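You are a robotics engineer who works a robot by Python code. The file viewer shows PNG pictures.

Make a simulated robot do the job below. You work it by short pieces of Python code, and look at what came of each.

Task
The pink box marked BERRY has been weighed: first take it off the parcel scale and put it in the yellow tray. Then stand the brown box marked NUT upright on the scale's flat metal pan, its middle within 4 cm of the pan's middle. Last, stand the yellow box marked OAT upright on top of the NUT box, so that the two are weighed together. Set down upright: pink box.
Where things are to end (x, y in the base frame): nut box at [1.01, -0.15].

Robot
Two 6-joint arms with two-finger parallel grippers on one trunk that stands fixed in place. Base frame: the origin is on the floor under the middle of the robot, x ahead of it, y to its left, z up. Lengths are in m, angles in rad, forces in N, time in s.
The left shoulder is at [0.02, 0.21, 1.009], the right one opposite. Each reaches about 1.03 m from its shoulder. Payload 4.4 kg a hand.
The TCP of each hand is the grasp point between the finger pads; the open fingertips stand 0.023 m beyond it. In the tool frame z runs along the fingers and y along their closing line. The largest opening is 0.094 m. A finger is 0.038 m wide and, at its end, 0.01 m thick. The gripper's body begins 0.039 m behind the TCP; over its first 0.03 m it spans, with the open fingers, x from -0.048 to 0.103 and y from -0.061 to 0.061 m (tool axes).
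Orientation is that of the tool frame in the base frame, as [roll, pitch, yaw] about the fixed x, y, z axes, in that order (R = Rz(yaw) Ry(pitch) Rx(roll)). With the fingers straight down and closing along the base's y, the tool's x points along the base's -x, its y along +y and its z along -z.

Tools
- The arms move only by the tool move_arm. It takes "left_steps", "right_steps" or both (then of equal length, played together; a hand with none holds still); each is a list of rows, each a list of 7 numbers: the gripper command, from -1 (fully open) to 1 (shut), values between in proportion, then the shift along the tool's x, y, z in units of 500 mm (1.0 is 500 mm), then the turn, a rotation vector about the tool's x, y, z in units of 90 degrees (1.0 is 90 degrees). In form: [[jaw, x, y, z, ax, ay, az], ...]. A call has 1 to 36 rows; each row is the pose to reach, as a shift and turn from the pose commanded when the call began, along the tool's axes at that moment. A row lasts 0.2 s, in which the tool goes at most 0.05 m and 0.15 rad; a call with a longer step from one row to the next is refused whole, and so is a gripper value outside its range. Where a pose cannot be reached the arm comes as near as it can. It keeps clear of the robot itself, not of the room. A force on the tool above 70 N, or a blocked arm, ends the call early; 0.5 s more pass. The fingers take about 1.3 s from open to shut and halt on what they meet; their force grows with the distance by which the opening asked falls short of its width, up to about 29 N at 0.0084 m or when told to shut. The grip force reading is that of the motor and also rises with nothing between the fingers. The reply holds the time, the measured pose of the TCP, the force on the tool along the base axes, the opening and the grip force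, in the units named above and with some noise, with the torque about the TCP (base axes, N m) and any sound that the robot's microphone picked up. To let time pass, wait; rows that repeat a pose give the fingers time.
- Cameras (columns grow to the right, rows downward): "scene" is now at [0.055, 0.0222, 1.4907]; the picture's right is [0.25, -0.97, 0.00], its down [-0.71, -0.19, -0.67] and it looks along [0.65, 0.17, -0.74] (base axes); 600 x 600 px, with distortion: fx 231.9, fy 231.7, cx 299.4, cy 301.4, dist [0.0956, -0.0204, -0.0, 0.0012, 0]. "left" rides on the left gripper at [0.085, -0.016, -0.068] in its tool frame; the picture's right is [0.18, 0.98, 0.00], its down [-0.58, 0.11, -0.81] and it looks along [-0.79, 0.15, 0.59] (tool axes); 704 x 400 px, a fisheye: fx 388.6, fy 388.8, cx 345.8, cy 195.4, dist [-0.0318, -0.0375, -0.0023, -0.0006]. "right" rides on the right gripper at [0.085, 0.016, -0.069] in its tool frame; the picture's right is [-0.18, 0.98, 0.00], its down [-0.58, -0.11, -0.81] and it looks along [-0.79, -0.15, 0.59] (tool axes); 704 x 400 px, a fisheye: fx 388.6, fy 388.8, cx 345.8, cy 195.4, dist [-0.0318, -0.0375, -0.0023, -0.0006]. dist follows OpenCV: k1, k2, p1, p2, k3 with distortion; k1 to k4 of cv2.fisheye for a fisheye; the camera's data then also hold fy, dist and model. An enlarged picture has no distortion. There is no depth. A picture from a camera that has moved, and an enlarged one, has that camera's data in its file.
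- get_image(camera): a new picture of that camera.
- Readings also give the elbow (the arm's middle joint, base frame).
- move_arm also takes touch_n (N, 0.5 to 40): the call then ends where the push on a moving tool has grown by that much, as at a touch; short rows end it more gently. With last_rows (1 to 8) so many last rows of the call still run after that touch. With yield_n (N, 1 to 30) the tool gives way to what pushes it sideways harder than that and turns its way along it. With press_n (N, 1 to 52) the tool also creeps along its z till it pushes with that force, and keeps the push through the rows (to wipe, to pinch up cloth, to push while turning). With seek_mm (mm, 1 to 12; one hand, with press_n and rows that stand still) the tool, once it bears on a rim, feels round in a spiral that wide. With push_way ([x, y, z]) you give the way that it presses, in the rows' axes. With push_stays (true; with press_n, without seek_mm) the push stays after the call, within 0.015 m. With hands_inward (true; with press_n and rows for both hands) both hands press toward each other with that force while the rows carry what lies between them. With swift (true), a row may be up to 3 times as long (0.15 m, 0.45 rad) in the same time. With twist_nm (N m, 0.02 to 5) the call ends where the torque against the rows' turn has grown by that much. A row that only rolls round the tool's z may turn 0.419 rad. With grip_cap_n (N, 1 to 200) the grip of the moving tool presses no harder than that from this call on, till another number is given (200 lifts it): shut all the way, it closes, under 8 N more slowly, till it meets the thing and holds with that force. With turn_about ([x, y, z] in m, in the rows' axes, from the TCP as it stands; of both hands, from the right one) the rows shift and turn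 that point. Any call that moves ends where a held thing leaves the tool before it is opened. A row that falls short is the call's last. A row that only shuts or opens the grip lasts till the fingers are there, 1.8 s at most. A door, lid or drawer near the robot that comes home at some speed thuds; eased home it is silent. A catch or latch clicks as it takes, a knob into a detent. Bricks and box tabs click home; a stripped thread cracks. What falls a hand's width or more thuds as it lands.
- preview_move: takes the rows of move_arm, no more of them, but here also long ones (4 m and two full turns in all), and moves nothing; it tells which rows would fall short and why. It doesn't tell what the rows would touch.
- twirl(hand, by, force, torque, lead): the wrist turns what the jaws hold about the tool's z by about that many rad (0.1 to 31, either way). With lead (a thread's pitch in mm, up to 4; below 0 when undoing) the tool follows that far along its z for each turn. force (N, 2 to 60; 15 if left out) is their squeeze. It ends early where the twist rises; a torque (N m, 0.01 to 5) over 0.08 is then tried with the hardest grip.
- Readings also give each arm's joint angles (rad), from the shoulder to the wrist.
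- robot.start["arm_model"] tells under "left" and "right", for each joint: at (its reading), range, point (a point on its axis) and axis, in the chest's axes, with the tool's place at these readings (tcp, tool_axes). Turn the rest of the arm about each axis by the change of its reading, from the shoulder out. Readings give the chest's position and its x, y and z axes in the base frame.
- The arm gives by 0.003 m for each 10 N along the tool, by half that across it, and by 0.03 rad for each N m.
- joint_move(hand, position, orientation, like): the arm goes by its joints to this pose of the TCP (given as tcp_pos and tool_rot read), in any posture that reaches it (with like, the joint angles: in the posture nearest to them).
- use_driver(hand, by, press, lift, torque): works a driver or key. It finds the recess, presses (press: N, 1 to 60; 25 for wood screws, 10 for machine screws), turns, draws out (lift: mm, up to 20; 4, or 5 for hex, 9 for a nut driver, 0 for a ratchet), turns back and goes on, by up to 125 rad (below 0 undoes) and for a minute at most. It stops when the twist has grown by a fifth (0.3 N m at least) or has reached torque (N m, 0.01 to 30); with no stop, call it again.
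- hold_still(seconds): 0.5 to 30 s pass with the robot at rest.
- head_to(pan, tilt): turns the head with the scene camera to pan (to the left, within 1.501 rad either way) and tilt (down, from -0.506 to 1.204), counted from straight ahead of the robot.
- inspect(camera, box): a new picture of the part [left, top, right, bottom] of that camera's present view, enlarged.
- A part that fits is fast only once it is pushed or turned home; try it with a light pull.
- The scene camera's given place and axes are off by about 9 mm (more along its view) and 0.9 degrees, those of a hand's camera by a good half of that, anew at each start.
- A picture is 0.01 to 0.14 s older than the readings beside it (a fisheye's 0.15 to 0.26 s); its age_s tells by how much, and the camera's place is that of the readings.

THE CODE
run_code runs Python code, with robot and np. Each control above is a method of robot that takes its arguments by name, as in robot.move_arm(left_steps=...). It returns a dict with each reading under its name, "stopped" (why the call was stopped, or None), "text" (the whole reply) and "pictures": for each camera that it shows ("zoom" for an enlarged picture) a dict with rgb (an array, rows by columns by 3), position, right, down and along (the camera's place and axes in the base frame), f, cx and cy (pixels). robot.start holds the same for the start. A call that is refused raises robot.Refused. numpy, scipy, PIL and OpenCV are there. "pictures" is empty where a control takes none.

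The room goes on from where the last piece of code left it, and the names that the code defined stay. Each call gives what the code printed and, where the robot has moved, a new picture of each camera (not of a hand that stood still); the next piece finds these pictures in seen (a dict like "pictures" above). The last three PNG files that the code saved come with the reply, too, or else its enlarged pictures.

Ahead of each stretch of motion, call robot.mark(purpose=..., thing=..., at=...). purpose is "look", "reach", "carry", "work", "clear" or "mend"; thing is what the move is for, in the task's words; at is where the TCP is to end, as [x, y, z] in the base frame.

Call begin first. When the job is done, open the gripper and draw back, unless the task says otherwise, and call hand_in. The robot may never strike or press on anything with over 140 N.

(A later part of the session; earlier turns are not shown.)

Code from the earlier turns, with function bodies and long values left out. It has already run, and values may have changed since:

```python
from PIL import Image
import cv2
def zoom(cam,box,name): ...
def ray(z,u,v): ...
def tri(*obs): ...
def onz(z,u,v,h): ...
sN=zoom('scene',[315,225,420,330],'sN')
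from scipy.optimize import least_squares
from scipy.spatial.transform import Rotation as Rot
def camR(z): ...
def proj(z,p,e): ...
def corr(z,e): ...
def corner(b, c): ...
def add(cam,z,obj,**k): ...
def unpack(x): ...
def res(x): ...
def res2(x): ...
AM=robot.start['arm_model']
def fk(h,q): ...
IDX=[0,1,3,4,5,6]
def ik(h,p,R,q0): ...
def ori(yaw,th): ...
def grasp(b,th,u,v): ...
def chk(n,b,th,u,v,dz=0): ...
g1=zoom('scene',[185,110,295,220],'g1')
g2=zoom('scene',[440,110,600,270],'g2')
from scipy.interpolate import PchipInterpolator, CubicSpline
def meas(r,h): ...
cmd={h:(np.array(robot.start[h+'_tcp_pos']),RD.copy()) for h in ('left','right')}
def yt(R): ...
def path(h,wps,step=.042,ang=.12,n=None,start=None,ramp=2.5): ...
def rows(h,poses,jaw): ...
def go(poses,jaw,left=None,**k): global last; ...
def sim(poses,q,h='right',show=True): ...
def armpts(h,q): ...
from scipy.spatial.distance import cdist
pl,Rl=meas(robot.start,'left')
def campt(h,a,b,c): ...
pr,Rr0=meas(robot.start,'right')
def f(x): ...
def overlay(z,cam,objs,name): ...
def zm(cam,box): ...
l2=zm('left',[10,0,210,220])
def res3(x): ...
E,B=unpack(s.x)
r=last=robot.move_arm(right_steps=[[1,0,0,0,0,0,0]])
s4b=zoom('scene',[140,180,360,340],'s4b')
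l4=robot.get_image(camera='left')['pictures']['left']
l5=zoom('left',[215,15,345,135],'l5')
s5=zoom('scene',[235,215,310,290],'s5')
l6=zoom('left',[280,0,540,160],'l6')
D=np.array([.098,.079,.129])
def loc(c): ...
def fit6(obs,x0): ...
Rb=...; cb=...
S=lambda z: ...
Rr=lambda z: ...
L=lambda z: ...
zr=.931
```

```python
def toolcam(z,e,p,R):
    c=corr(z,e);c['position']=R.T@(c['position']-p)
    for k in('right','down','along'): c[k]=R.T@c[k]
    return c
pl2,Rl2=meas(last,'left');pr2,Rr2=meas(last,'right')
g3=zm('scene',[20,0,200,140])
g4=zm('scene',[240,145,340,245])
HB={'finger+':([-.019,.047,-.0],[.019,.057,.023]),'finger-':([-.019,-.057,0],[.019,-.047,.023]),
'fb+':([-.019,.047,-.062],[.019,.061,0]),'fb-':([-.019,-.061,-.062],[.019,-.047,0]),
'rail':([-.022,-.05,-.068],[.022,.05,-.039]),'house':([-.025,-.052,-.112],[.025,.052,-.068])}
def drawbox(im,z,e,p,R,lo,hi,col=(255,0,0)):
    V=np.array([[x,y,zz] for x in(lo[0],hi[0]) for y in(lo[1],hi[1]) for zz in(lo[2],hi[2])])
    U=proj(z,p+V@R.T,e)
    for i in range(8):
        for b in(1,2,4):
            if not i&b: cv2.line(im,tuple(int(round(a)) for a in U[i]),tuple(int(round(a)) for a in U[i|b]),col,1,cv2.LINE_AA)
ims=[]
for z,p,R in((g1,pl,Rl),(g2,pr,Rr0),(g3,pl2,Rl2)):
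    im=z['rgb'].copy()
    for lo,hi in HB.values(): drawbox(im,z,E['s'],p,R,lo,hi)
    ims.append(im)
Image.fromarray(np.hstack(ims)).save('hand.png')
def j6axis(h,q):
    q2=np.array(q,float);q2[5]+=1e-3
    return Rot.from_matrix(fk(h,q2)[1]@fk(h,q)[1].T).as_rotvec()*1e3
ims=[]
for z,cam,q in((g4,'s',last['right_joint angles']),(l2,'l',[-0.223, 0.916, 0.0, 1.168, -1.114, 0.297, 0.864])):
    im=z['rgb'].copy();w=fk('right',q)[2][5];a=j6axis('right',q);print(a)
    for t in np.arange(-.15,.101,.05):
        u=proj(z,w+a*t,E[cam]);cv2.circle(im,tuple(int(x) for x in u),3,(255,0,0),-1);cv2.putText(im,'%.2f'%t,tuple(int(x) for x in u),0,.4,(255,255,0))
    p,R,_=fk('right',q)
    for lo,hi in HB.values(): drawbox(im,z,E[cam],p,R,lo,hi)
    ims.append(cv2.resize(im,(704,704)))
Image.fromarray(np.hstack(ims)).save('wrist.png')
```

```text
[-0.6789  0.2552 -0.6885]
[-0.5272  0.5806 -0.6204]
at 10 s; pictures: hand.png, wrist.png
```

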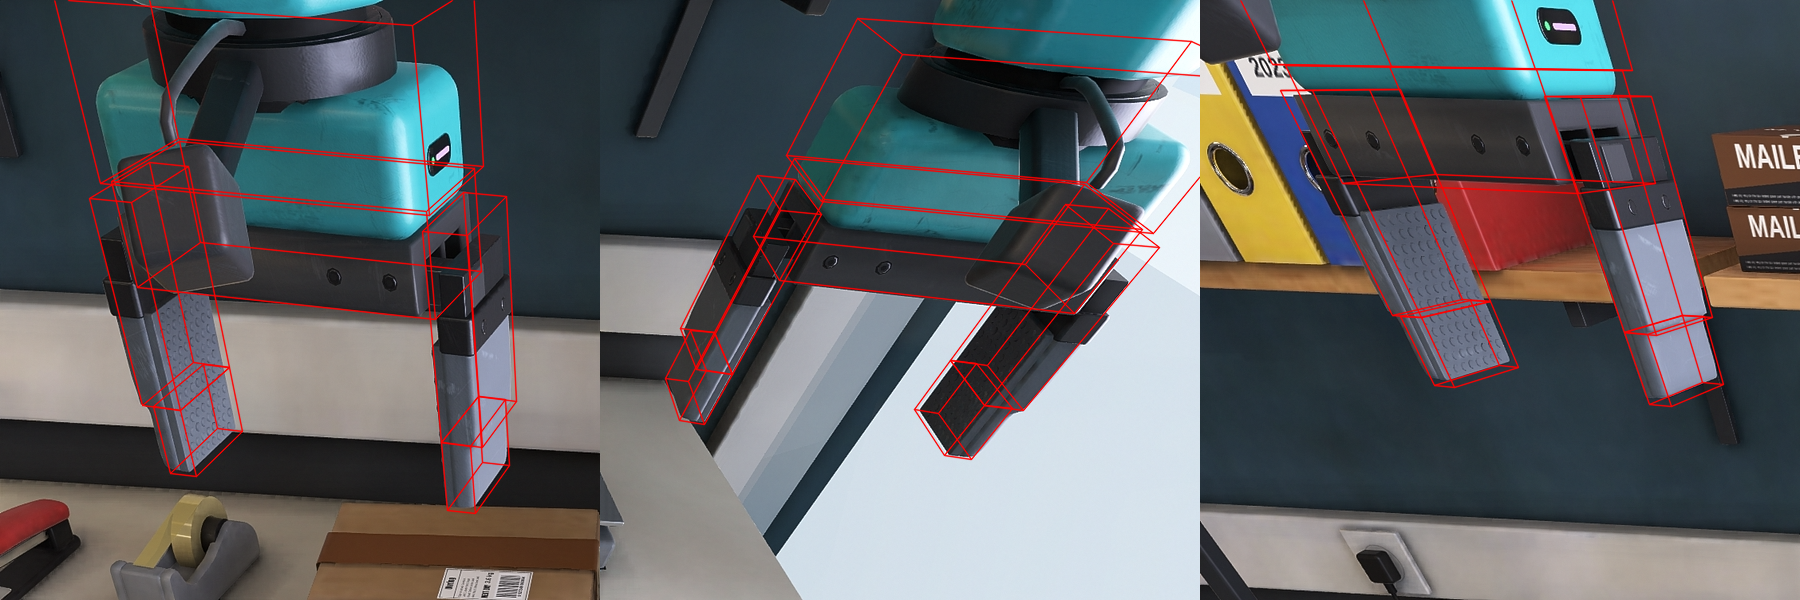

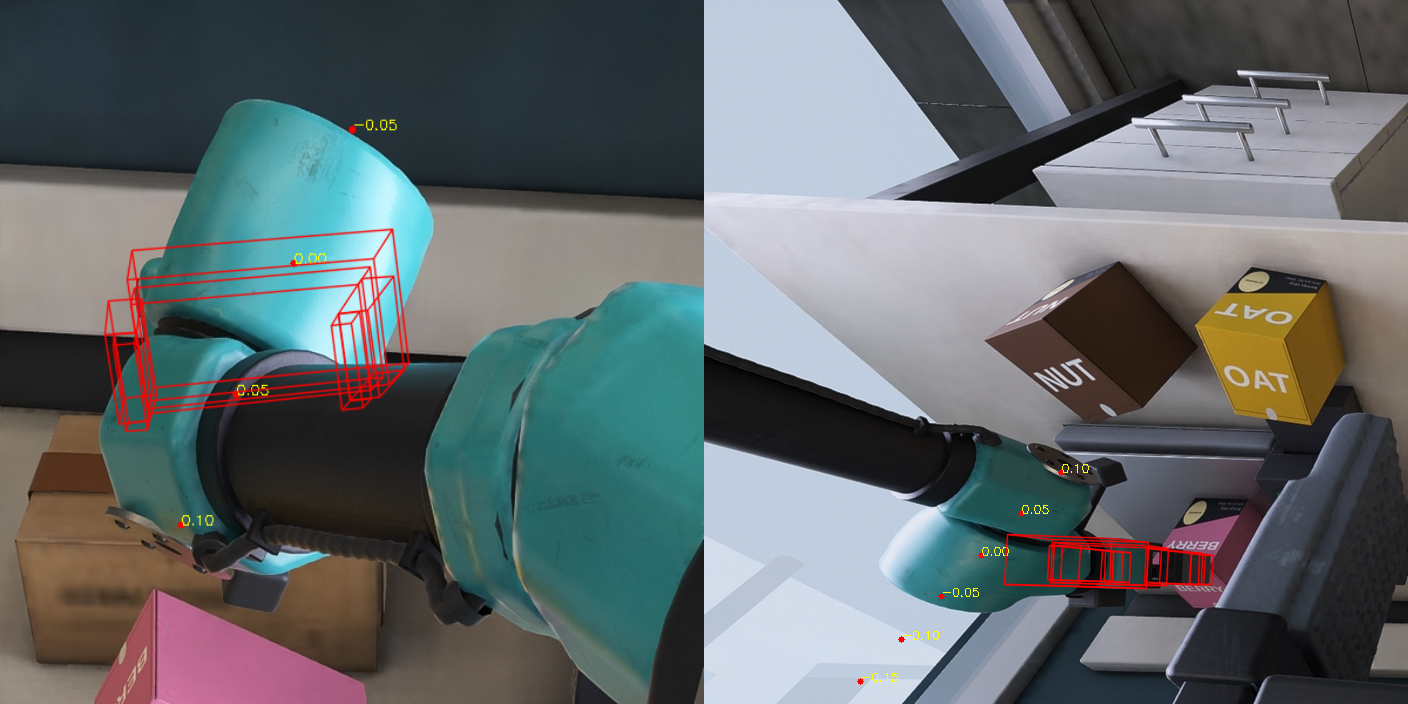

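```python
def boxpts(lo,hi,st=.008):
    g=[np.linspace(a,b,max(2,int(np.ceil((b-a)/st))+1)) for a,b in zip(lo,hi)]
    G=np.stack(np.meshgrid(*g,indexing='ij'),-1).reshape(-1,3)
    return G[((G==lo)|(G==hi)).any(1)]
def cyl(a,b,r0,r1=None,n=6):
    r1=r1 or r0;a=np.array(a,float);b=np.array(b,float);d=(b-a)/np.linalg.norm(b-a)
    u=np.cross(d,[.3,.5,.81]);u/=np.linalg.norm(u);v=np.cross(d,u);t=np.linspace(0,2*np.pi,20,endpoint=False)
    return np.vstack([a+(b-a)*k+(r0+(r1-r0)*k)*(np.outer(np.cos(t),u)+np.outer(np.sin(t),v)) for k in np.linspace(0,1,n)])
def handpts(h,g=.047):
    sg=1 if h=='right' else -1
    F=np.vstack([boxpts([-.0185,g,0],[.0185,g+.01,.023],.005),boxpts([-.0185,g,-.05],[.0185,g+.014,0],.005)])
    cam=np.array([campt('right',a,b,c) for a in(-.014,0,.014) for b in(-.012,0,.018) for c in(-.03,-.015,0)])*[1,sg,1]
    return {'f+':F,'f-':F*[1,-1,1],'rail':boxpts([-.022,-.048,-.061],[.022,.048,-.039]),'house':boxpts([-.025,-.05,-.095],[.025,.05,-.061]),
     'plug':boxpts([-.048,-.02,-.1],[-.02,.02,-.05],.012),'cam':cam,
     'j7':np.vstack([cyl([0,0,-.095],[0,0,-.15],.036,.046),cyl([0,0,-.15],[0,0,-.255],.046)])}
def sdbox(Pn,c,R,half):
    q=np.abs((Pn-c)@R)-half
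    return np.linalg.norm(np.maximum(q,0),axis=1)+np.minimum(q.max(1),0)
Rz=lambda a:Rot.from_euler('z',a).as_matrix()
def upbox(b): return (np.array([b[0],b[1],b[2]+b[6]/2]),Rz(b[3]),np.array(b[4:7])/2)
ENV={'table':(np.array([.5876,.137,.868])+Rz(.148)@[.33,.5,0],Rz(.148),np.array([.33,1.1,.015])),
'tray':(np.array([.645,.5,.907]),Rz(.05),np.array([.109,.159,.026])),
'oat':upbox(B['oat']),'nut':upbox(B['nut']),
'parcel':(np.array([.975,.382,.93]),Rz(.228),np.array([.07,.112,.05])),
'printer':(np.array([.93,.075,.94]),Rz(.148),np.array([.15,.068,.06])),
'scale':(np.array([1.011,-.15,.915]),Rz(.148),np.array([.124,.147,.034]))}
HP={h:handpts(h) for h in('left','right')}
def clear(parts,env):
    return {(k,e):sdbox(Pn,*env[e]).min() for k,Pn in parts.items() for e in env}
def handat(h,p,R,g=None): return {k:p+v@R.T for k,v in (HP[h] if g is None else handpts(h,g)).items()}
def armat(h,q):
    p,R,pts=fk(h,q);a=j6axis(h,q);w=pts[5]
    return {'j6':cyl(w+.03*a,w+.11*a,.047),'fore':cyl(pts[4],w+.07*a,.06,.05,12),'upper':cyl(pts[1],pts[3],.06,.08,8)}
def worst(c,n=5): return [(k,round(float(v),4)) for k,v in sorted(c.items(),key=lambda t:t[1])[:n]]
FL=np.diag([-1.,-1,1])
def bpose(x,flip=True): # in box frame: u from front, s from bottom, lateral offset, theta, yaw, roll
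    Rl=ori(x[4],np.degrees(x[3]))@(FL if flip else np.eye(3))@Rz(x[5])
    return cb+Rb@[x[0]-D[0]/2,x[2],x[1]-D[2]/2],Rb@Rl
envb={'table':ENV['table'],'tray':ENV['tray'],'box':(cb,Rb,D/2)}
from scipy.optimize import minimize
for flip in(True,False):
  for u in(.01,.02,.03):
    for free in(0,1):
        def f(y):
            x=np.r_[u,y[0]*.01,y[1]*.01,y[2]*.1,y[3:]*.1*free]
            v=np.array(list(clear(handat('right',*bpose(x,flip)),envb).values()))
            return np.log(np.exp(-v/.0005).sum())*.5
        o=min((minimize(f,[7,0,t0,0,0],method='Nelder-Mead',options=dict(maxfev=400,initial_simplex=np.array([7,0,t0,0,0])+np.vstack([np.zeros(5),np.eye(5)*.4]))) for t0 in(0,3)),key=lambda o:o.fun)
        y=o.x;x=np.r_[u,y[0]*.01,y[1]*.01,y[2]*.1,y[3:]*.1*free]
        print(flip,x,worst(clear(handat('right',*bpose(x,flip)),envb)))
```

```text
True [ 0.01    0.0764 -0.      0.3075 -0.     -0.    ] [(('f-', 'box'), 0.0075), (('f+', 'box'), 0.0075), (('f-', 'table'), 0.0126), (('f-', 'tray'), 0.0129), (('house', 'tray'), 0.0149)]
True [ 0.01    0.0765 -0.      0.2697  0.      0.    ] [(('f-', 'box'), 0.0075), (('f+', 'box'), 0.0075), (('f-', 'table'), 0.0126), (('f-', 'tray'), 0.0128), (('house', 'tray'), 0.0167)]
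True [ 0.02    0.0743 -0.      0.2477  0.      0.    ] [(('f-', 'box'), 0.0075), (('f+', 'box'), 0.0075), (('f-', 'table'), 0.0115), (('f-', 'tray'), 0.0117), (('rail', 'box'), 0.0124)]
True [ 0.02    0.0744  0.      0.2477 -0.      0.    ] [(('f+', 'box'), 0.0075), (('f-', 'box'), 0.0075), (('f-', 'table'), 0.0115), (('f-', 'tray'), 0.0116), (('rail', 'box'), 0.0124)]
True [ 0.03    0.0694 -0.      0.0121 -0.      0.    ] [(('f-', 'box'), 0.0075), (('f+', 'box'), 0.0075), (('rail', 'box'), 0.0087), (('f-', 'table'), 0.0088), (('f-', 'tray'), 0.009)]
True [ 0.03    0.0694 -0.      0.0121 -0.      0.    ] [(('f-', 'box'), 0.0075), (('f+', 'box'), 0.0075), (('rail', 'box'), 0.0087), (('f-', 'table'), 0.0087), (('f-', 'tray'), 0.009)]
False [ 0.01    0.0725 -0.      0.5068 -0.     -0.    ] [(('f+', 'box'), 0.0075), (('f-', 'box'), 0.0075), (('cam', 'table'), 0.0092), (('f+', 'table'), 0.0092), (('house', 'tray'), 0.0093)]
False [ 0.01    0.073  -0.      0.5063 -0.     -0.    ] [(('f+', 'box'), 0.0075), (('f-', 'box'), 0.0075), (('f+', 'tray'), 0.009), (('house', 'tray'), 0.0091), (('cam', 'table'), 0.0093)]
False [ 0.02    0.0769 -0.0009  0.4164 -0.     -0.    ] [(('f+', 'box'), 0.0066), (('cam', 'table'), 0.0067), (('rail', 'box'), 0.0068), (('f+', 'tray'), 0.007), (('f-', 'box'), 0.0084)]
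False [ 0.02    0.0787 -0.0001  0.3843  0.     -0.0276] [(('f+', 'box'), 0.0068), (('f-', 'box'), 0.0071), (('cam', 'table'), 0.0074), (('rail', 'box'), 0.0075), (('f+', 'tray'), 0.0077)]
False [ 0.03    0.0833 -0.0044  0.2357  0.      0.    ] [(('rail', 'box'), 0.0028), (('f+', 'box'), 0.0031), (('cam', 'table'), 0.0031), (('f+', 'tray'), 0.0034), (('plug', 'box'), 0.0102)]
False [ 0.03    0.0826 -0.0002  0.1414 -0.     -0.127 ] [(('f+', 'box'), 0.0046), (('rail', 'box'), 0.0048), (('f-', 'box'), 0.0049), (('cam', 'table'), 0.0053), (('f+', 'tray'), 0.0055)]
at 10 s; pictures: none, as the robot has not moved
```

```python
xg=np.array([.025,.075,0,np.radians(14),0,0])
pG,RG=bpose(xg);print(pG,RG,worst(clear(handat('right',pG,RG),envb)))
rng=np.random.default_rng(0)
def allik(h,p,R,n=40):
    rg=np.array(AM[h]['range']);out=[]
    for i in range(n):
        q,e=ik(h,p,R,rng.uniform(rg[:,0],rg[:,1]))
        if e<1e-4 and not any(np.abs(q-o).max()<.05 for o in out): out.append(q)
    return out
def hand_for(c,R): return c+R@Rb.T@(pG-cb),R@Rb.T@RG
for h in('right','left'):
    print(h,'now',last[h+'_joint angles'])
    for q in allik(h,pG,RG):
        print(' grasp',np.round(q[IDX],2),worst(clear({**armat(h,q),'j7':handat(h,pG,RG)['j7']},ENV),3))
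        qp,e=ik(h,pG-.08*RG[:,2],RG,q);print('   pre',np.round(qp[IDX],2),round(e,4))
    for yw in((.1,.35,.6) if h=='right' else (.05,.35)):
        p,R=hand_for(np.array([.65,.46,.886+.0645]),Rz(yw))
        for q in allik(h,p,R,25):
            print(' tray',yw,np.round(q[IDX],2),worst(clear({**armat(h,q),'j7':handat(h,p,R)['j7']},ENV),3))
```

```text
[0.7201 0.2888 0.9564] [[-0.0612  0.1708  0.9834]
 [ 0.8644 -0.4835  0.1377]
 [ 0.499   0.8585 -0.118 ]] [(('f+', 'box'), 0.0075), (('f-', 'box'), 0.0075), (('rail', 'box'), 0.0075), (('f-', 'tray'), 0.0096), (('f-', 'table'), 0.0118)]
right now [-0.693, 1.016, 0.0, 1.171, -1.119, 0.386, 0.997]
 grasp [-0.6   1.24  1.48 -2.55  1.05 -1.63] [(('j6', 'table'), 0.0029), (('j7', 'tray'), 0.0353), (('fore', 'table'), 0.0394)]
   pre [-0.67  1.14  1.74 -2.52  1.2  -1.55] 0.0
 grasp [-0.76  1.26  1.2   0.88 -0.91  1.23] [(('j7', 'tray'), 0.0353), (('j6', 'tray'), 0.0403), (('j7', 'table'), 0.0455)]
   pre [-0.84  1.16  1.46  0.88 -1.05  1.35] 0.0
 tray 0.1 [-0.91  1.41  1.19 -2.04  1.01 -0.86] [(('j7', 'tray'), 0.0207), (('j6', 'tray'), 0.0493), (('fore', 'tray'), 0.0537)]
 tray 0.1 [-0.97  1.45  0.77  1.41 -0.93  1.82] [(('j7', 'tray'), 0.0207), (('j7', 'table'), 0.0679), (('j6', 'tray'), 0.0919)]
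 tray 0.35 [-0.83  1.33  1.32 -2.37  0.84 -0.71] [(('j7', 'tray'), 0.0176), (('j6', 'tray'), 0.0231), (('fore', 'tray'), 0.0416)]
 tray 0.35 [-0.94  1.36  0.97  1.18 -0.71  1.99] [(('j7', 'tray'), 0.0176), (('j7', 'table'), 0.0676), (('j6', 'tray'), 0.089)]
 tray 0.6 [-0.75  1.28  1.35 -2.76  0.66 -0.52] [(('j7', 'tray'), 0.0162), (('j6', 'tray'), 0.0163), (('j6', 'table'), 0.0382)]
 tray 0.6 [-0.91  1.3   1.11  0.82 -0.53  2.26] [(('j7', 'tray'), 0.0162), (('j7', 'table'), 0.0663), (('j6', 'tray'), 0.0794)]
left now [-0.314, 0.042, 0.0, 1.319, -0.347, 1.873, 0.223]
 grasp [-0.01  0.75  1.97  0.21 -1.09 -2.53] [(('j6', 'tray'), -0.0198), (('j6', 'table'), 0.012), (('fore', 'tray'), 0.0248)]
   pre [-0.05  0.66  2.2   0.23 -1.24 -2.51] 0.0
 tray 0.05 [0.6  0.54 1.99 2.5  0.83 0.  ] [(('j7', 'tray'), 0.0207), (('j6', 'tray'), 0.0626), (('j7', 'table'), 0.0678)]
 tray 0.05 [ 0.34  0.52  2.16 -0.26 -0.92  2.9 ] [(('j7', 'tray'), 0.0207), (('j6', 'tray'), 0.0543), (('j7', 'table'), 0.0678)]
 tray 0.35 [ 0.23  0.56  2.11  0.22 -0.99  2.71] [(('j7', 'tray'), 0.0176), (('j6', 'tray'), 0.0579), (('j7', 'table'), 0.0676)]
at 10 s; pictures: none, as the robot has not moved
```

```python
qnow=np.array(last['right_joint angles'])
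pP=pG-.075*RG[:,2]
pH=pP+[-.01,0,.12]
qH,e=ik('right',pH,RG,[-.84,1.16,0,1.46,.88,-1.05,1.35]);print(pP,pH,qH,e)
envA={**ENV,'box':(cb,Rb,D/2)}
ql=np.array(last['left_joint angles'])
for t in np.linspace(0,1,11):
    q=qnow+(qH-qnow)*t;p,R,_=fk('right',q)
    print(round(t,1),p,worst(clear({**armat('right',q),**handat('right',p,R)},envA),2),round(cdist(armpts('left',ql),armpts('right',q)).min(),3))
print(Rot.from_matrix(RG).as_euler('xyz'))
```

```text
[0.6464 0.2785 0.9653] [0.6364 0.2785 1.0853] [-0.8716  0.9888  0.      1.4301  1.0262 -0.9493  1.1362] 2.8760985313575597e-11
0.0 [0.7694 0.2765 1.1484] [(('f+', 'box'), 0.1017), (('cam', 'box'), 0.1045)] 0.292
0.1 [0.749  0.3018 1.1371] [(('cam', 'box'), 0.0943), (('f-', 'box'), 0.0992)] 0.291
0.2 [0.7302 0.3235 1.1322] [(('f-', 'box'), 0.0691), (('cam', 'box'), 0.0971)] 0.29
0.3 [0.7143 0.3401 1.1319] [(('f-', 'box'), 0.0542), (('rail', 'box'), 0.0854)] 0.289
0.4 [0.7019 0.3503 1.1337] [(('f-', 'box'), 0.0586), (('rail', 'box'), 0.0783)] 0.287
0.5 [0.6927 0.3535 1.1353] [(('f-', 'box'), 0.0643), (('rail', 'box'), 0.0804)] 0.285
0.6 [0.6856 0.3497 1.1344] [(('f-', 'box'), 0.0605), (('rail', 'box'), 0.0765)] 0.283
0.7 [0.6787 0.3392 1.1293] [(('f-', 'box'), 0.0533), (('rail', 'box'), 0.0707)] 0.282
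0.8 [0.6697 0.3229 1.1192] [(('f-', 'box'), 0.0446), (('rail', 'box'), 0.071)] 0.28
0.9 [0.6563 0.3021 1.1042] [(('f-', 'box'), 0.0306), (('rail', 'box'), 0.0808)] 0.279
1.0 [0.6364 0.2785 1.0853] [(('f-', 'box'), 0.039), (('rail', 'box'), 0.1016)] 0.278
[ 1.7074 -0.5225  1.6414]
at 10 s; pictures: none, as the robot has not moved
```

```python
pH=pP+[-.025,-.003,.15]
qH,e=ik('right',pH,RG,qH)
print(min(worst(clear({**armat('right',q),**handat('right',*fk('right',q)[:2])},envA),1)[0][1] for q in np.linspace(qnow,qH,21)))
robot.mark(purpose='mend',thing='pink box marked BERRY',at=[float(a) for a in pG])
r=last=robot.joint_move(hand='right',position=[float(a) for a in pH],orientation=[float(a) for a in Rot.from_matrix(RG).as_euler('xyz')],like=[float(a) for a in qH])
print(r['text'])
from scipy.spatial.transform import RotationSpline
def path6(wps,step=.035,ang=.11,ramp=2,n=None,start=None,h='right'):
    W=[start or cmd[h]]+list(wps);R0=W[0][1]
    A=np.array([np.r_[p,Rot.from_matrix(R@R0.T).as_rotvec()] for p,R in W])
    def ln(A):
        d=np.diff(A,axis=0);return np.maximum(np.linalg.norm(d[:,:3],axis=1)/step,np.linalg.norm(d[:,3:],axis=1)/ang)
    t=np.r_[0,np.cumsum(ln(A))];f=PchipInterpolator(t,A)
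    tt=np.linspace(0,t[-1],600);ss=np.r_[0,np.cumsum(ln(f(tt)))]
    n=n or int(np.ceil(ss[-1]+ramp))
    k=np.arange(n)+.5;v=np.minimum(1,np.minimum(k,n-k)/ramp);u=np.cumsum(v)/v.sum()
    return [(a[:3],Rot.from_rotvec(a[3:]).as_matrix()@R0) for a in f(np.interp(u*ss[-1],ss,tt))]
def check(poses,env,q=None,g=None,show=False):
    q=np.array(last['right_joint angles']) if q is None else q;best={};em=0;dq=0
    for p,R in poses:
        q2,e=ik('right',p,R,q);dq=max(dq,np.abs(q2-q).max());q=q2;em=max(em,e)
        c=clear({**armat('right',q),**handat('right',p,R,g)},env)
        if show: print(p,np.round(q[IDX],2),worst(c,2))
        for k,v in c.items(): best[k]=min(v,best.get(k,9))
    print('ik err',round(em,4),'max dq',round(dq,2),'end',np.round(q[IDX],2),worst(best,6));return q,min(best.values())
assert not r['stopped'] and np.abs(np.array(r['right_joint angles'])-qH).max()<.1
cmd['right']=(pH,RG)
dn=path6([(pP+[-.012,-.002,.05],RG),(pP,RG)],step=.026)
q,m=check(dn,envA);assert m>.008
r=go(dn,-1)
```

```text
0.06
time_s: 14.1
left_tcp_pos: [0.4299, 0.3573, 1.4226]
left_tool_rot: [-3.141, 0.001, 3.141]
left_wrist_force: [0.4, 0.2, -0.5]
left_torque: [0.0, 0.03, 0.0]
left_grip_width: 0.0943
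left_grip_force: 0.0
left_joint angles: [-0.314, 0.042, 0.0, 1.319, -0.347, 1.873, 0.223]
left_elbow: [0.0776, 0.3516, 1.4516]
right_tcp_pos: [0.6204, 0.2753, 1.1154]
right_tool_rot: [1.71, -0.523, 1.637]
right_wrist_force: [-0.5, 0.0, -0.1]
right_torque: [-0.01, 0.0, 0.01]
right_grip_width: 0.0
right_grip_force: 22.0
right_joint angles: [-0.894, 0.932, 0.0, 1.452, 1.072, -0.946, 1.091]
right_elbow: [0.271, -0.0015, 1.3454]
chest position: [-0.0006, -0.0001, 1.009]
chest axes: [[1.0, 0.0, 0.0], [0.0, 1.0, 0.0], [0.0, 0.0, 1.0]]
head pan, tilt: [0.255, 0.831]
ik err 0.0 max dq 0.05 end [-0.83  1.17  1.45  0.88 -1.04  1.34] [(('f-', 'tray'), 0.0162), (('f-', 'table'), 0.0207), (('f-', 'box'), 0.0223), (('f+', 'box'), 0.0223), (('house', 'tray'), 0.0233), (('rail', 'tray'), 0.024)]
time_s: 16.0
left_tcp_pos: [0.4299, 0.3573, 1.4226]
left_tool_rot: [-3.141, 0.001, 3.141]
left_wrist_force: [-1.1, -0.4, -0.2]
left_torque: [0.04, -0.01, -0.04]
left_grip_width: 0.0943
left_grip_force: 0.1
left_joint angles: [-0.314, 0.042, 0.0, 1.319, -0.347, 1.873, 0.223]
left_elbow: [0.0776, 0.3516, 1.4516]
right_tcp_pos: [0.6495, 0.2792, 0.9648]
right_tool_rot: [1.706, -0.527, 1.64]
right_wrist_force: [0.3, 1.1, 1.0]
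right_torque: [-0.02, -0.01, -0.03]
right_grip_width: 0.094
right_grip_force: 0.1
right_joint angles: [-0.829, 1.168, 0.0, 1.44, 0.88, -1.04, 1.342]
right_elbow: [0.3242, 0.0501, 1.2602]
right joints allow a turn about the tool's z of: [1.571, -4.363]
chest position: [-0.0006, -0.0001, 1.009]
chest axes: [[1.0, 0.0, 0.0], [0.0, 1.0, 0.0], [0.0, 0.0, 1.0]]
head pan, tilt: [0.255, 0.831]
stopped None err [ 0.0031  0.0007 -0.0005] [ 0.0046 -0.0009 -0.0022]
at 16 s; pictures: scene, right
```

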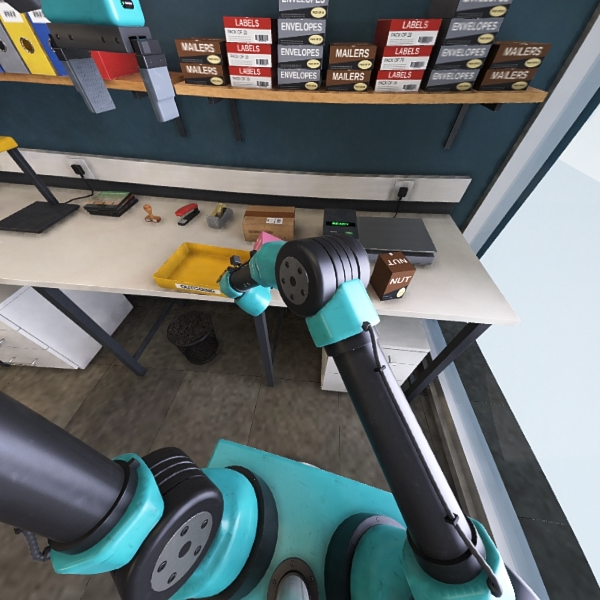

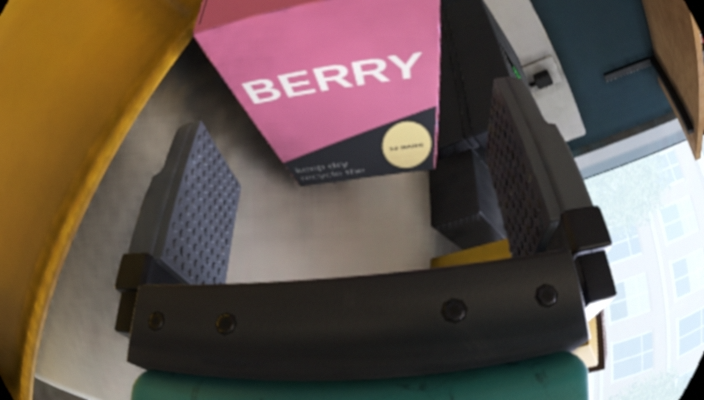

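```python
r6=zm('right',[150,0,540,290]);im=r6['rgb'].copy();drawbox(im,r6,E['r'],cb,Rb,-D/2,D/2,(0,255,0));Image.fromarray(np.hstack([r6['rgb'],im])).save('r6.png')
for c in['tFL','tFR','bFL','bFR']: print(c,proj(r6,cb+Rb@loc(c),E['r']))
l7=zoom('left',[160,0,380,140],'l7')
```

```text
tFL [105.4565 181.3495]
tFR [530.9374  94.6564]
bFL [292.3827 439.7387]
bFR [491.8451 414.6803]
l7 {'position': array([0.3448, 0.341 , 1.4915]), 'right': array([-0.1826,  0.9831, -0.0025]), 'down': array([0.5813, 0.1101, 0.8062]), 'along': array([ 0.793 ,  0.1458, -0.5916]), 'f': 1016.0, 'cx': 604.4, 'cy': 742.7, 'age_s': 0.188, 'rgb': (704, 704, 3)}
at 16 s; pictures: r6.png, l7.png
```

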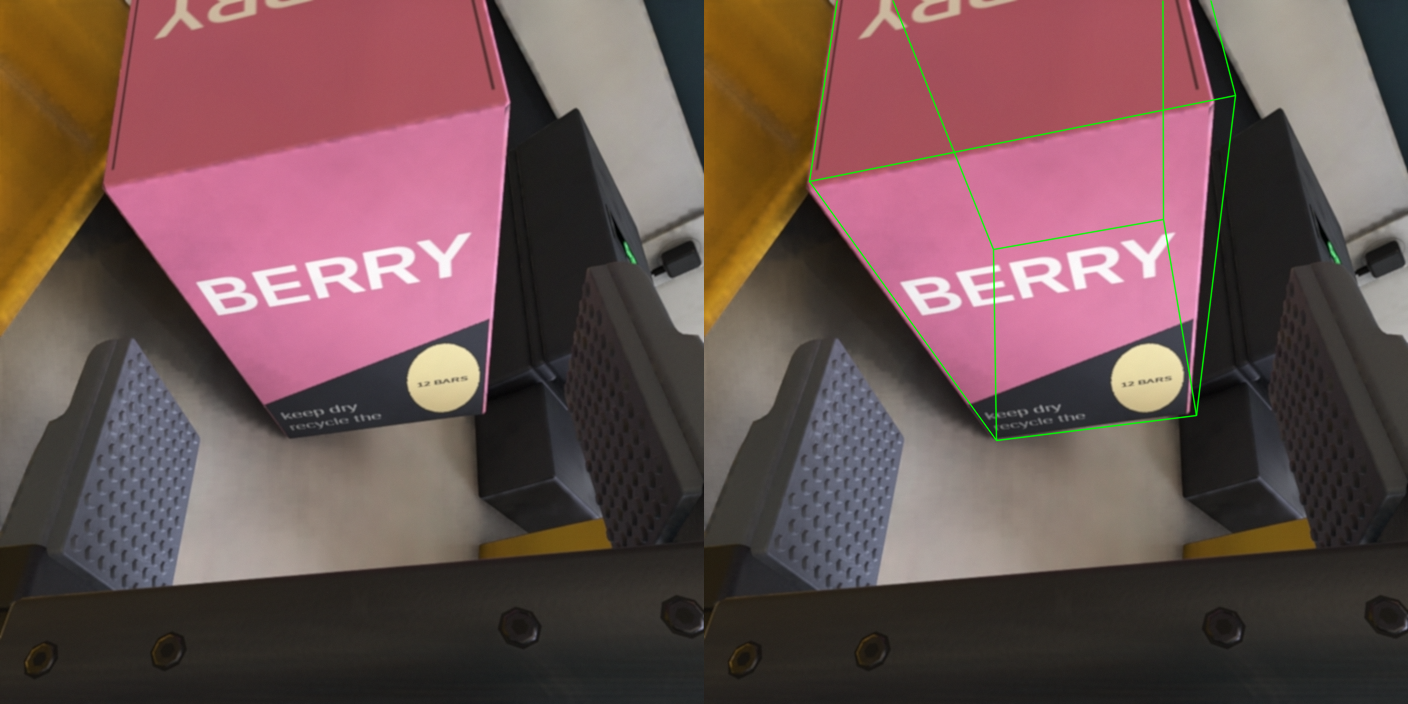

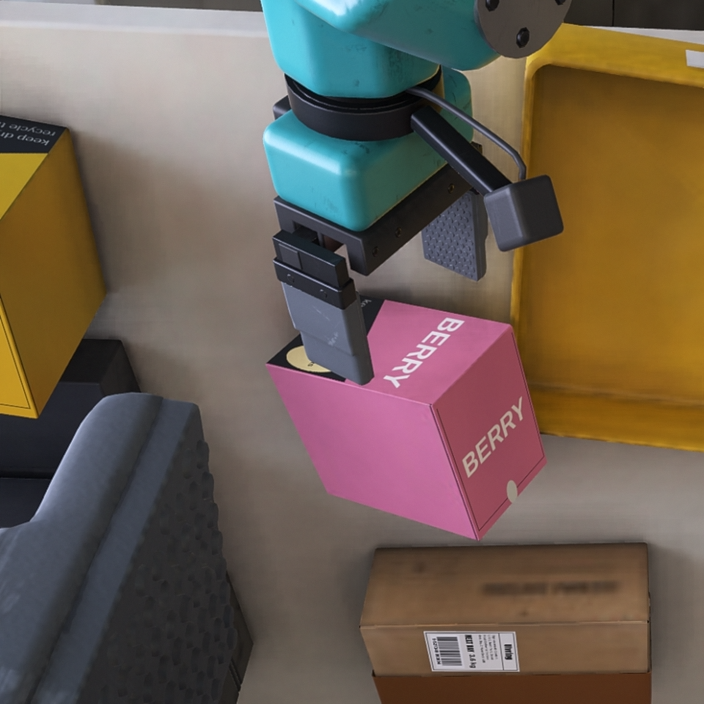

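```python
D=np.array([.0978,.0785,.1285])
obs=[('s',s5,dict(tBR=(217,125),tFR=(217,250),tFL=(141,376),tBL=(148,253),bFL=(389,471),bFR=(470,355),bBR=(452,232))),
 ('l',l5,dict(bFL=(244,172),bFR=(98,300),bBR=(209,533),tBR=(482,620),tBL=(606,477),tFL=(541,230),tFR=(396,374))),
 ('r',r6,dict(tFL=(103,188),tFR=(511,102),bFL=(289,437),bFR=(486,413)))]
c1,R1=fit6(obs[2:],np.r_[cb,Rot.from_matrix(Rb).as_rotvec()]);print(Rb.T@(c1-cb),Rot.from_matrix(R1).as_euler('xyz',degrees=True))
c2,R2_=fit6(obs,np.r_[cb,Rot.from_matrix(Rb).as_rotvec()]);print(Rb.T@(c2-cb),Rot.from_matrix(R2_).as_euler('xyz',degrees=True))
cb=(c1+c2)/2
envA['box']=envb['box']=(cb,Rb,D/2)
xg=np.array([.026,.0745,0,np.radians(14),0,0]);pG,RG=bpose(xg)
pm,Rm=meas(last,'right');print(Rm.T@(pG-pm))
cmd['right']=(pm,cmd['right'][1])
ins=path6([(pG-.055*RG[:,2],RG),(pG,RG)],step=.02,ramp=1)
q,m=check(ins,envA);assert m>.005
r=go(ins,-1,touch_n=4)
l8=zoom('left',[160,0,380,140],'l8')
```

```text
res [-0.3 -0.4  0.1  0.4  1.   0.7 -0.5 -0.6]
[ 0.0017  0.0022 -0.0019] [-59.5147  -0.4158  20.1575]
res [ 1.1  2.5  0.8  1.2  5.1  2.2  3.4 -0.9  2.3 -0.9  1.6  1.6  2.5  1.3
  3.2  2.   2.   0.3  2.3 -0.2  1.4 -4.5 -0.6 -0.4  0.8 -0.7  2.8 -2.4
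  0.4 -3.   3.2 -0.8  1.4  0.3  0.6  0.1]
[ 0.0015  0.0016 -0.0015] [-59.4624  -0.6733  19.9463]
[-0.0014 -0.0018  0.0749]
ik err 0.0 max dq 0.07 end [-0.75  1.27  1.19  0.88 -0.91  1.23] [(('rail', 'box'), 0.0065), (('f+', 'box'), 0.0071), (('f-', 'box'), 0.0077), (('f-', 'table'), 0.0092), (('f-', 'tray'), 0.0095), (('house', 'tray'), 0.0147)]
time_s: 19.4
left_tcp_pos: [0.4299, 0.3573, 1.4226]
left_tool_rot: [-3.141, 0.001, 3.141]
left_wrist_force: [0.6, -0.6, 0.7]
left_torque: [-0.02, 0.03, -0.03]
left_grip_width: 0.0943
left_grip_force: 0.1
left_joint angles: [-0.314, 0.042, 0.0, 1.319, -0.347, 1.873, 0.223]
left_elbow: [0.0776, 0.3516, 1.4516]
right_tcp_pos: [0.7204, 0.288, 0.9534]
right_tool_rot: [1.708, -0.527, 1.639]
right_wrist_force: [-0.3, -0.2, 0.1]
right_torque: [0.01, -0.03, 0.02]
right_grip_width: 0.094
right_grip_force: 0.1
right_joint angles: [-0.756, 1.267, 0.0, 1.192, 0.881, -0.915, 1.236]
right_elbow: [0.3502, 0.0494, 1.2088]
right joints allow a turn about the tool's z of: [1.745, -4.189]
chest position: [-0.0006, -0.0001, 1.009]
chest axes: [[1.0, 0.0, 0.0], [0.0, 1.0, 0.0], [0.0, 0.0, 1.0]]
head pan, tilt: [0.255, 0.831]
stopped None err [-0.0025 -0.0011 -0.0004] [ 0.0045  0.0008 -0.0022]
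l8 {'position': array([0.3448, 0.341 , 1.4915]), 'right': array([-0.1826,  0.9831, -0.0025]), 'down': array([0.5813, 0.1101, 0.8062]), 'along': array([ 0.793 ,  0.1458, -0.5916]), 'f': 1016.0, 'cx': 604.4, 'cy': 742.7, 'age_s': 0.173, 'rgb': (704, 704, 3)}
at 19 s; pictures: scene, right, l8.png
```

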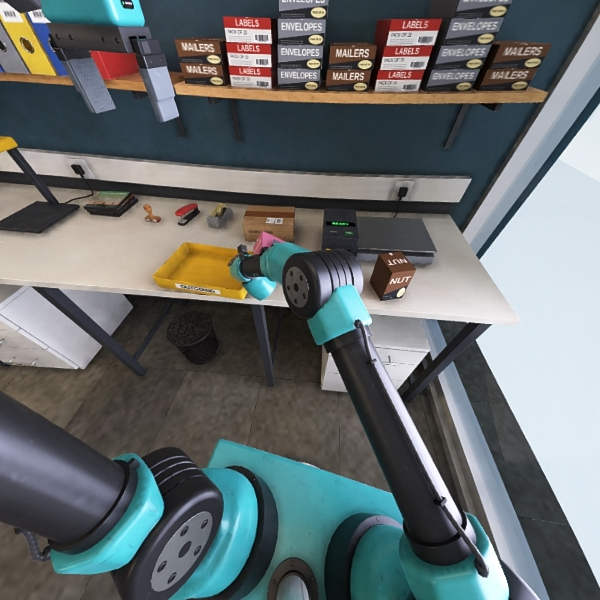

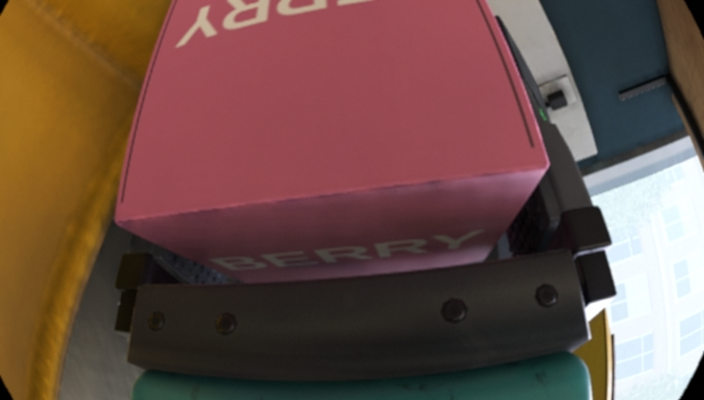

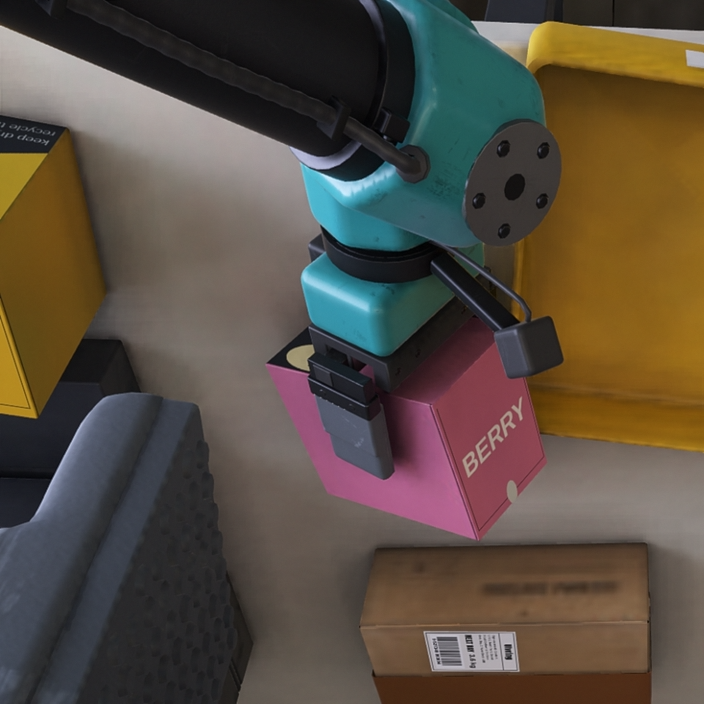

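```python
r=last=robot.move_arm(right_steps=[[1,0,0,0,0,0,0]])
print(r['right_grip_width'],r['right_grip_force'],r['right_wrist_force'],r['right_torque'],r['right_tcp_pos'],r['right_tool_rot'])
h0=robot.get_image(camera='right')['pictures']['right']
assert .072<r['right_grip_width']<.083
pm,Rm=meas(r,'right')
rel=(Rm.T@(cb-pm),Rm.T@Rb)
pc,Rc=cmd['right'];piv=cb+Rb@(loc('bFL')+loc('bBL'))/2
Rup=ori(.35,14)@FL
rv=Rot.from_matrix(Rup@Rc.T).as_rotvec();print(rv)
wp=[]
for t in(.2,.4,.6,.8,1):
    Q=Rot.from_rotvec(rv*t).as_matrix();wp.append((piv+Q@(pc-piv)+[0,0,.009*min(1,t*1.5)],Q@Rc))
pv=path6(wp,ang=.09)
q,m=check(pv,ENV,g=.039);assert m>.005
r=go(pv,1)
h1=robot.get_image(camera='right')['pictures']['right']
r=last=robot.hold_still(seconds=1.0);print(r['right_wrist_force'],r['right_torque'],r['right_grip_width'],r['right_grip_force'])
h2=robot.get_image(camera='right')['pictures']['right']
Image.fromarray(np.vstack([h0['rgb'],h1['rgb'],h2['rgb']])).save('h.png')
l9=zoom('left',[130,0,350,140],'l9')
```

```text
0.0783 28.9 [-0.3, -0.6, -0.2] [0.02, 0.08, -0.02] [0.7203, 0.2881, 0.9534] [1.712, -0.527, 1.638]
[0.9679 0.3592 0.0033]
ik err 0.0 max dq 0.12 end [-0.62  1.11  1.38  0.62 -0.64  2.41] [(('f-', 'tray'), 0.0142), (('house', 'tray'), 0.0157), (('rail', 'tray'), 0.0173), (('f-', 'table'), 0.0176), (('house', 'table'), 0.0243), (('rail', 'table'), 0.0248)]
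time_s: 23.9
left_tcp_pos: [0.4299, 0.3573, 1.4226]
left_tool_rot: [-3.141, 0.001, 3.141]
left_wrist_force: [-0.6, -0.2, -0.4]
left_torque: [-0.02, -0.01, 0.03]
left_grip_width: 0.0943
left_grip_force: 0.0
left_joint angles: [-0.314, 0.042, 0.0, 1.319, -0.347, 1.873, 0.223]
left_elbow: [0.0776, 0.3516, 1.4516]
right_tcp_pos: [0.7489, 0.2109, 0.9655]
right_tool_rot: [3.125, -1.327, 0.363]
right_wrist_force: [0.3, 0.4, -3.4]
right_torque: [-0.02, 0.08, 0.01]
right_grip_width: 0.0782
right_grip_force: 29.0
right_joint angles: [-0.628, 1.107, 0.0, 1.395, 0.616, -0.654, 2.412]
right_elbow: [0.3724, -0.029, 1.2592]
right joints allow a turn about the tool's z of: [0.524, -5.411]
chest position: [-0.0006, -0.0001, 1.009]
chest axes: [[1.0, 0.0, 0.0], [0.0, 1.0, 0.0], [0.0, 0.0, 1.0]]
head pan, tilt: [0.255, 0.831]
stopped None err [-0.0029 -0.0003 -0.0001] [-0.0036 -0.0019 -0.0031]
[0.4, -0.5, -2.7] [-0.02, 0.04, 0.0] 0.0782 28.7
l9 {'position': array([0.3449, 0.341 , 1.4915]), 'right': array([-0.1827,  0.9831, -0.0026]), 'down': array([0.5814, 0.1102, 0.8061]), 'along': array([ 0.7929,  0.1458, -0.5917]), 'f': 954.4, 'cx': 692.4, 'cy': 733.7, 'age_s': 0.16, 'rgb': (704, 704, 3)}
at 25 s; pictures: scene, right, h.png, l9.png
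```

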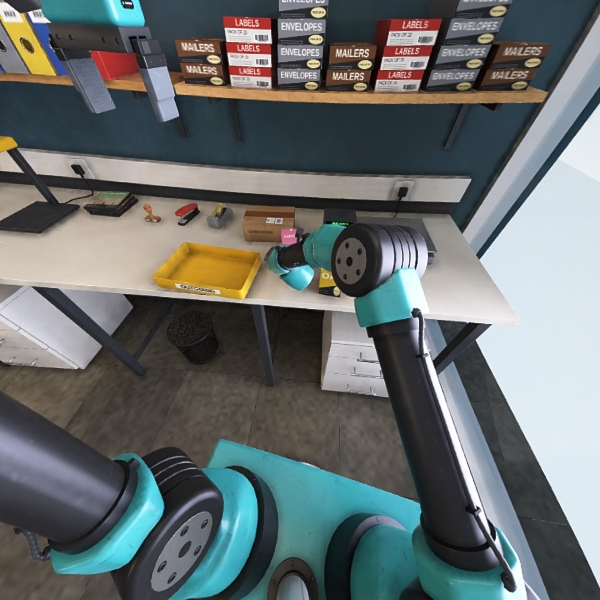

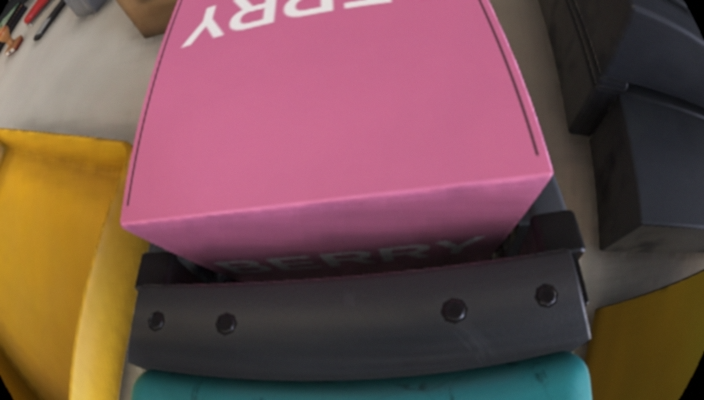

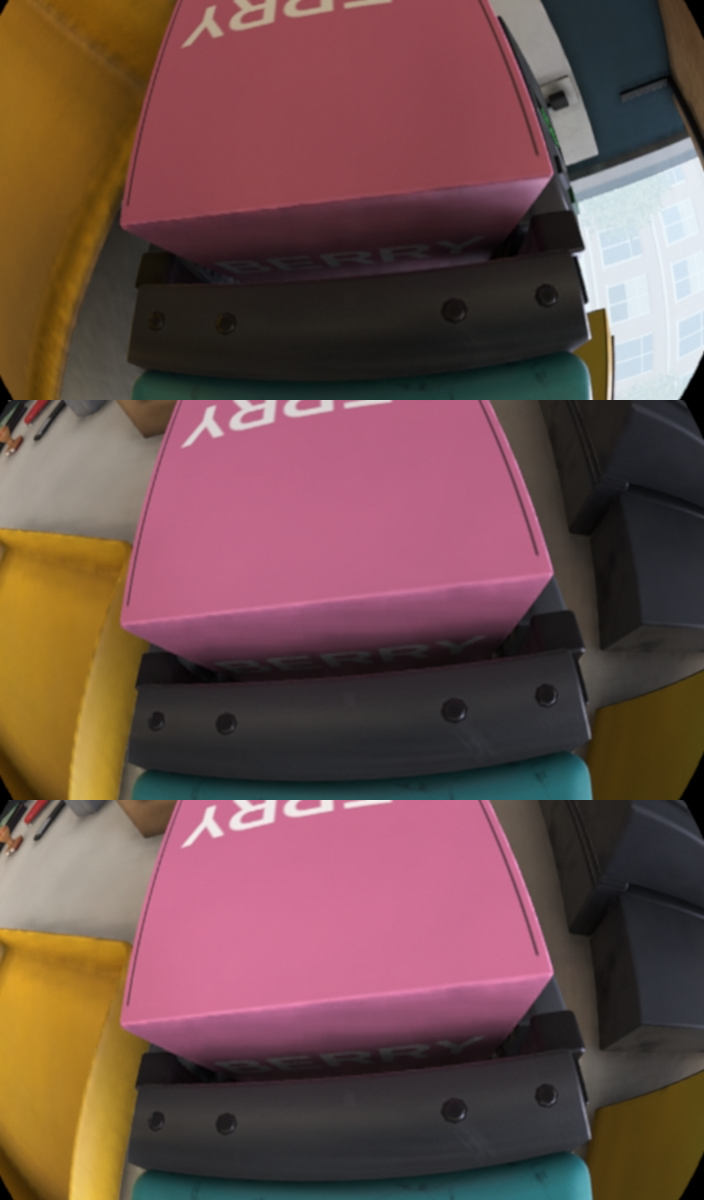

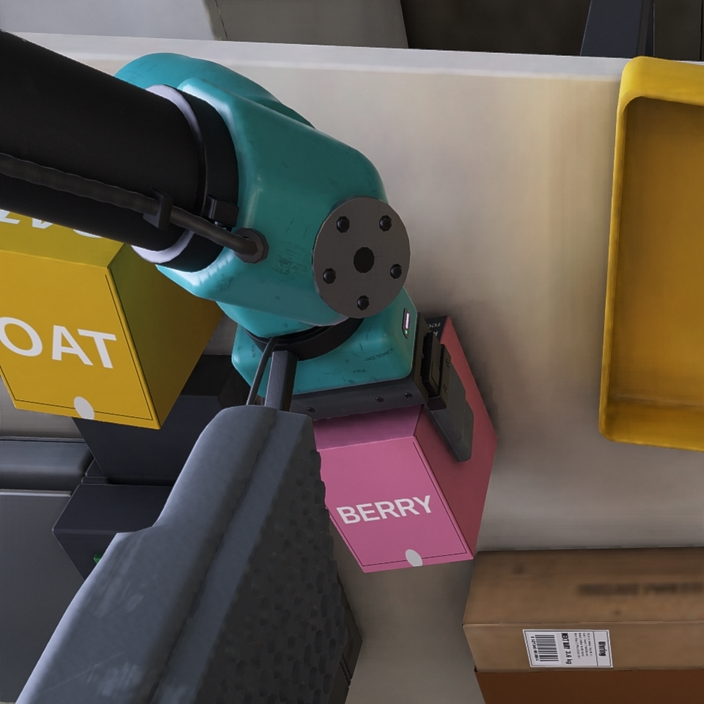

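```python
pm,Rm=meas(last,'right')
print('box now',pm+Rm@rel[0],Rot.from_matrix(Rm@rel[1]).as_euler('xyz',degrees=True))
print('tray',onz(L(l9),600,430,.931),onz(L(l9),615,110,.931),onz(L(l9),700,450,.931))
BP=boxpts(-D/2,D/2,.01)
Rt=Rz(.05);ct=np.array([.645,.5,.907])
WALL={'w%d'%i:(ct+Rt@o,Rt,np.array(hf)) for i,(o,hf) in enumerate([([-.107,0,0],[.003,.159,.026]),([.107,0,0],[.003,.159,.026]),([0,-.157,0],[.109,.003,.026]),([0,.157,0],[.109,.003,.026])])}
envT={**{k:v for k,v in ENV.items() if k!='tray'},**WALL}
for yw in(.05,.2,.35,.5,.65,.8):
    best=None
    for x in np.arange(.62,.70,.005):
        for y in(.44,.47,.5):
            R=ori(yw,14)@FL;c=np.array([x,y,.885+D[2]/2]);p=c-R@rel[0]
            cc=clear({**handat('right',p,R),'box':c+BP@Rz(yw).T},WALL)
            if best is None or min(cc.values())>best[0]+.0003: best=(min(cc.values()),x,y,worst(cc,3),p,R)
    q,e=ik('right',best[4],best[5],last['right_joint angles'])
    print(yw,np.round(best[1:3],3),best[3],np.round(q[IDX],2),round(e,4))
```

```text
box now [0.7734 0.2191 0.9559] [-0.5275 -0.0527 19.7279]
tray [0.7532 0.3461 0.931 ] [0.5543 0.3331 0.931 ] [0.7566 0.4173 0.931 ]
0.05 [0.69 0.44] [(('plug', 'w0'), 0.0122), (('box', 'w1'), 0.0132), (('j7', 'w0'), 0.0158)] [-0.91  1.48  0.67  1.44 -0.92  1.76] 0.0
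0.2 [0.685 0.5  ] [(('plug', 'w0'), 0.0089), (('box', 'w1'), 0.0098), (('j7', 'w0'), 0.0158)] [-0.93  1.58  0.46  1.53 -0.78  1.58] 0.0
0.35 [0.685 0.44 ] [(('plug', 'w0'), 0.0076), (('box', 'w1'), 0.0087), (('j7', 'w0'), 0.0158)] [-0.89  1.36  0.95  1.15 -0.66  1.99] 0.0
0.5 [0.68 0.47] [(('plug', 'w0'), 0.0085), (('box', 'w1'), 0.0094), (('j7', 'w0'), 0.0159)] [-0.89  1.37  0.92  1.07 -0.53  2.01] 0.0
0.65 [0.675 0.5  ] [(('box', 'w1'), 0.0115), (('plug', 'w0'), 0.0121), (('j7', 'w0'), 0.0166)] [-0.89  1.4   0.86  0.97 -0.38  2.06] 0.0
0.8 [0.67 0.5 ] [(('box', 'w1'), 0.0165), (('plug', 'w0'), 0.0171), (('j7', 'w0'), 0.0173)] [-0.89  1.37  0.97  0.54 -0.32  2.44] 0.0
at 25 s; pictures: none, as the robot has not moved
```

```python
ywT=.78
RT=ori(ywT,14)@FL;cT=np.array([.667,.495,.885+D[2]/2]);pT=cT-RT@rel[0]
pc,Rc=cmd['right']
OF=lambda y:ori(y,14)@FL
cr=path6([(pc+[-.006,.012,.05],OF(.37)),(np.array([.725,.265,1.04]),OF(.44)),(np.array([.675,.41,1.04]),OF(.68)),(pT+[.003,-.008,.052],OF(.77)),(pT+[0,0,.015],RT)],step=.032)
q,m=check(cr,envT,g=.039)
print(min(min(clear({'b':p+R@rel[0]+BP@(R@rel[1]).T},envT).values()) for p,R in cr))
t=robot.preview_move(right_steps=rows('right',cr,1))['text'];print(t)
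assert m>.01 and 'every row' in t
robot.mark(purpose='carry',thing='pink box marked BERRY',at=[float(a) for a in pT])
r=go(cr,1)
l10=zoom('left',[270,0,540,170],'l10')
```

```text
ik err 0.0 max dq 0.09 end [-0.89  1.34  0.99  0.62 -0.32  2.37] [(('plug', 'w0'), 0.0223), (('j7', 'w0'), 0.0318), (('j7', 'oat'), 0.0338), (('house', 'w0'), 0.0379), (('j7', 'w2'), 0.039), (('f+', 'printer'), 0.0396)]
0.015777879008288878
every row is in reach
time_s: 28.0
left_tcp_pos: [0.4299, 0.3573, 1.4226]
left_tool_rot: [-3.141, 0.001, 3.141]
left_wrist_force: [0.5, 0.2, 1.7]
left_torque: [0.0, 0.0, 0.01]
left_grip_width: 0.0943
left_grip_force: 0.0
left_joint angles: [-0.314, 0.042, 0.0, 1.319, -0.347, 1.873, 0.223]
left_elbow: [0.0776, 0.3516, 1.4516]
right_tcp_pos: [0.6454, 0.4769, 0.9761]
right_tool_rot: [3.128, -1.324, 0.794]
right_wrist_force: [0.5, 0.1, -2.6]
right_torque: [-0.02, 0.07, -0.01]
right_grip_width: 0.0782
right_grip_force: 28.6
right_joint angles: [-0.895, 1.33, 0.0, 1.004, 0.623, -0.33, 2.363]
right_elbow: [0.3102, 0.1028, 1.2014]
right joints allow a turn about the tool's z of: [0.524, -5.411]
chest position: [-0.0006, -0.0001, 1.009]
chest axes: [[1.0, 0.0, 0.0], [0.0, 1.0, 0.0], [0.0, 0.0, 1.0]]
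head pan, tilt: [0.255, 0.831]
stopped None err [-0.003  -0.0003  0.0019] [-0.0041 -0.0006  0.0008]
l10 {'position': array([0.3448, 0.341 , 1.4915]), 'right': array([-0.1826,  0.9831, -0.0025]), 'down': array([0.5814, 0.1101, 0.8061]), 'along': array([ 0.7929,  0.1458, -0.5917]), 'f': 828.4, 'cx': 182.0, 'cy': 641.7, 'age_s': 0.185, 'rgb': (704, 704, 3)}
at 28 s; pictures: scene, right, l10.png
```

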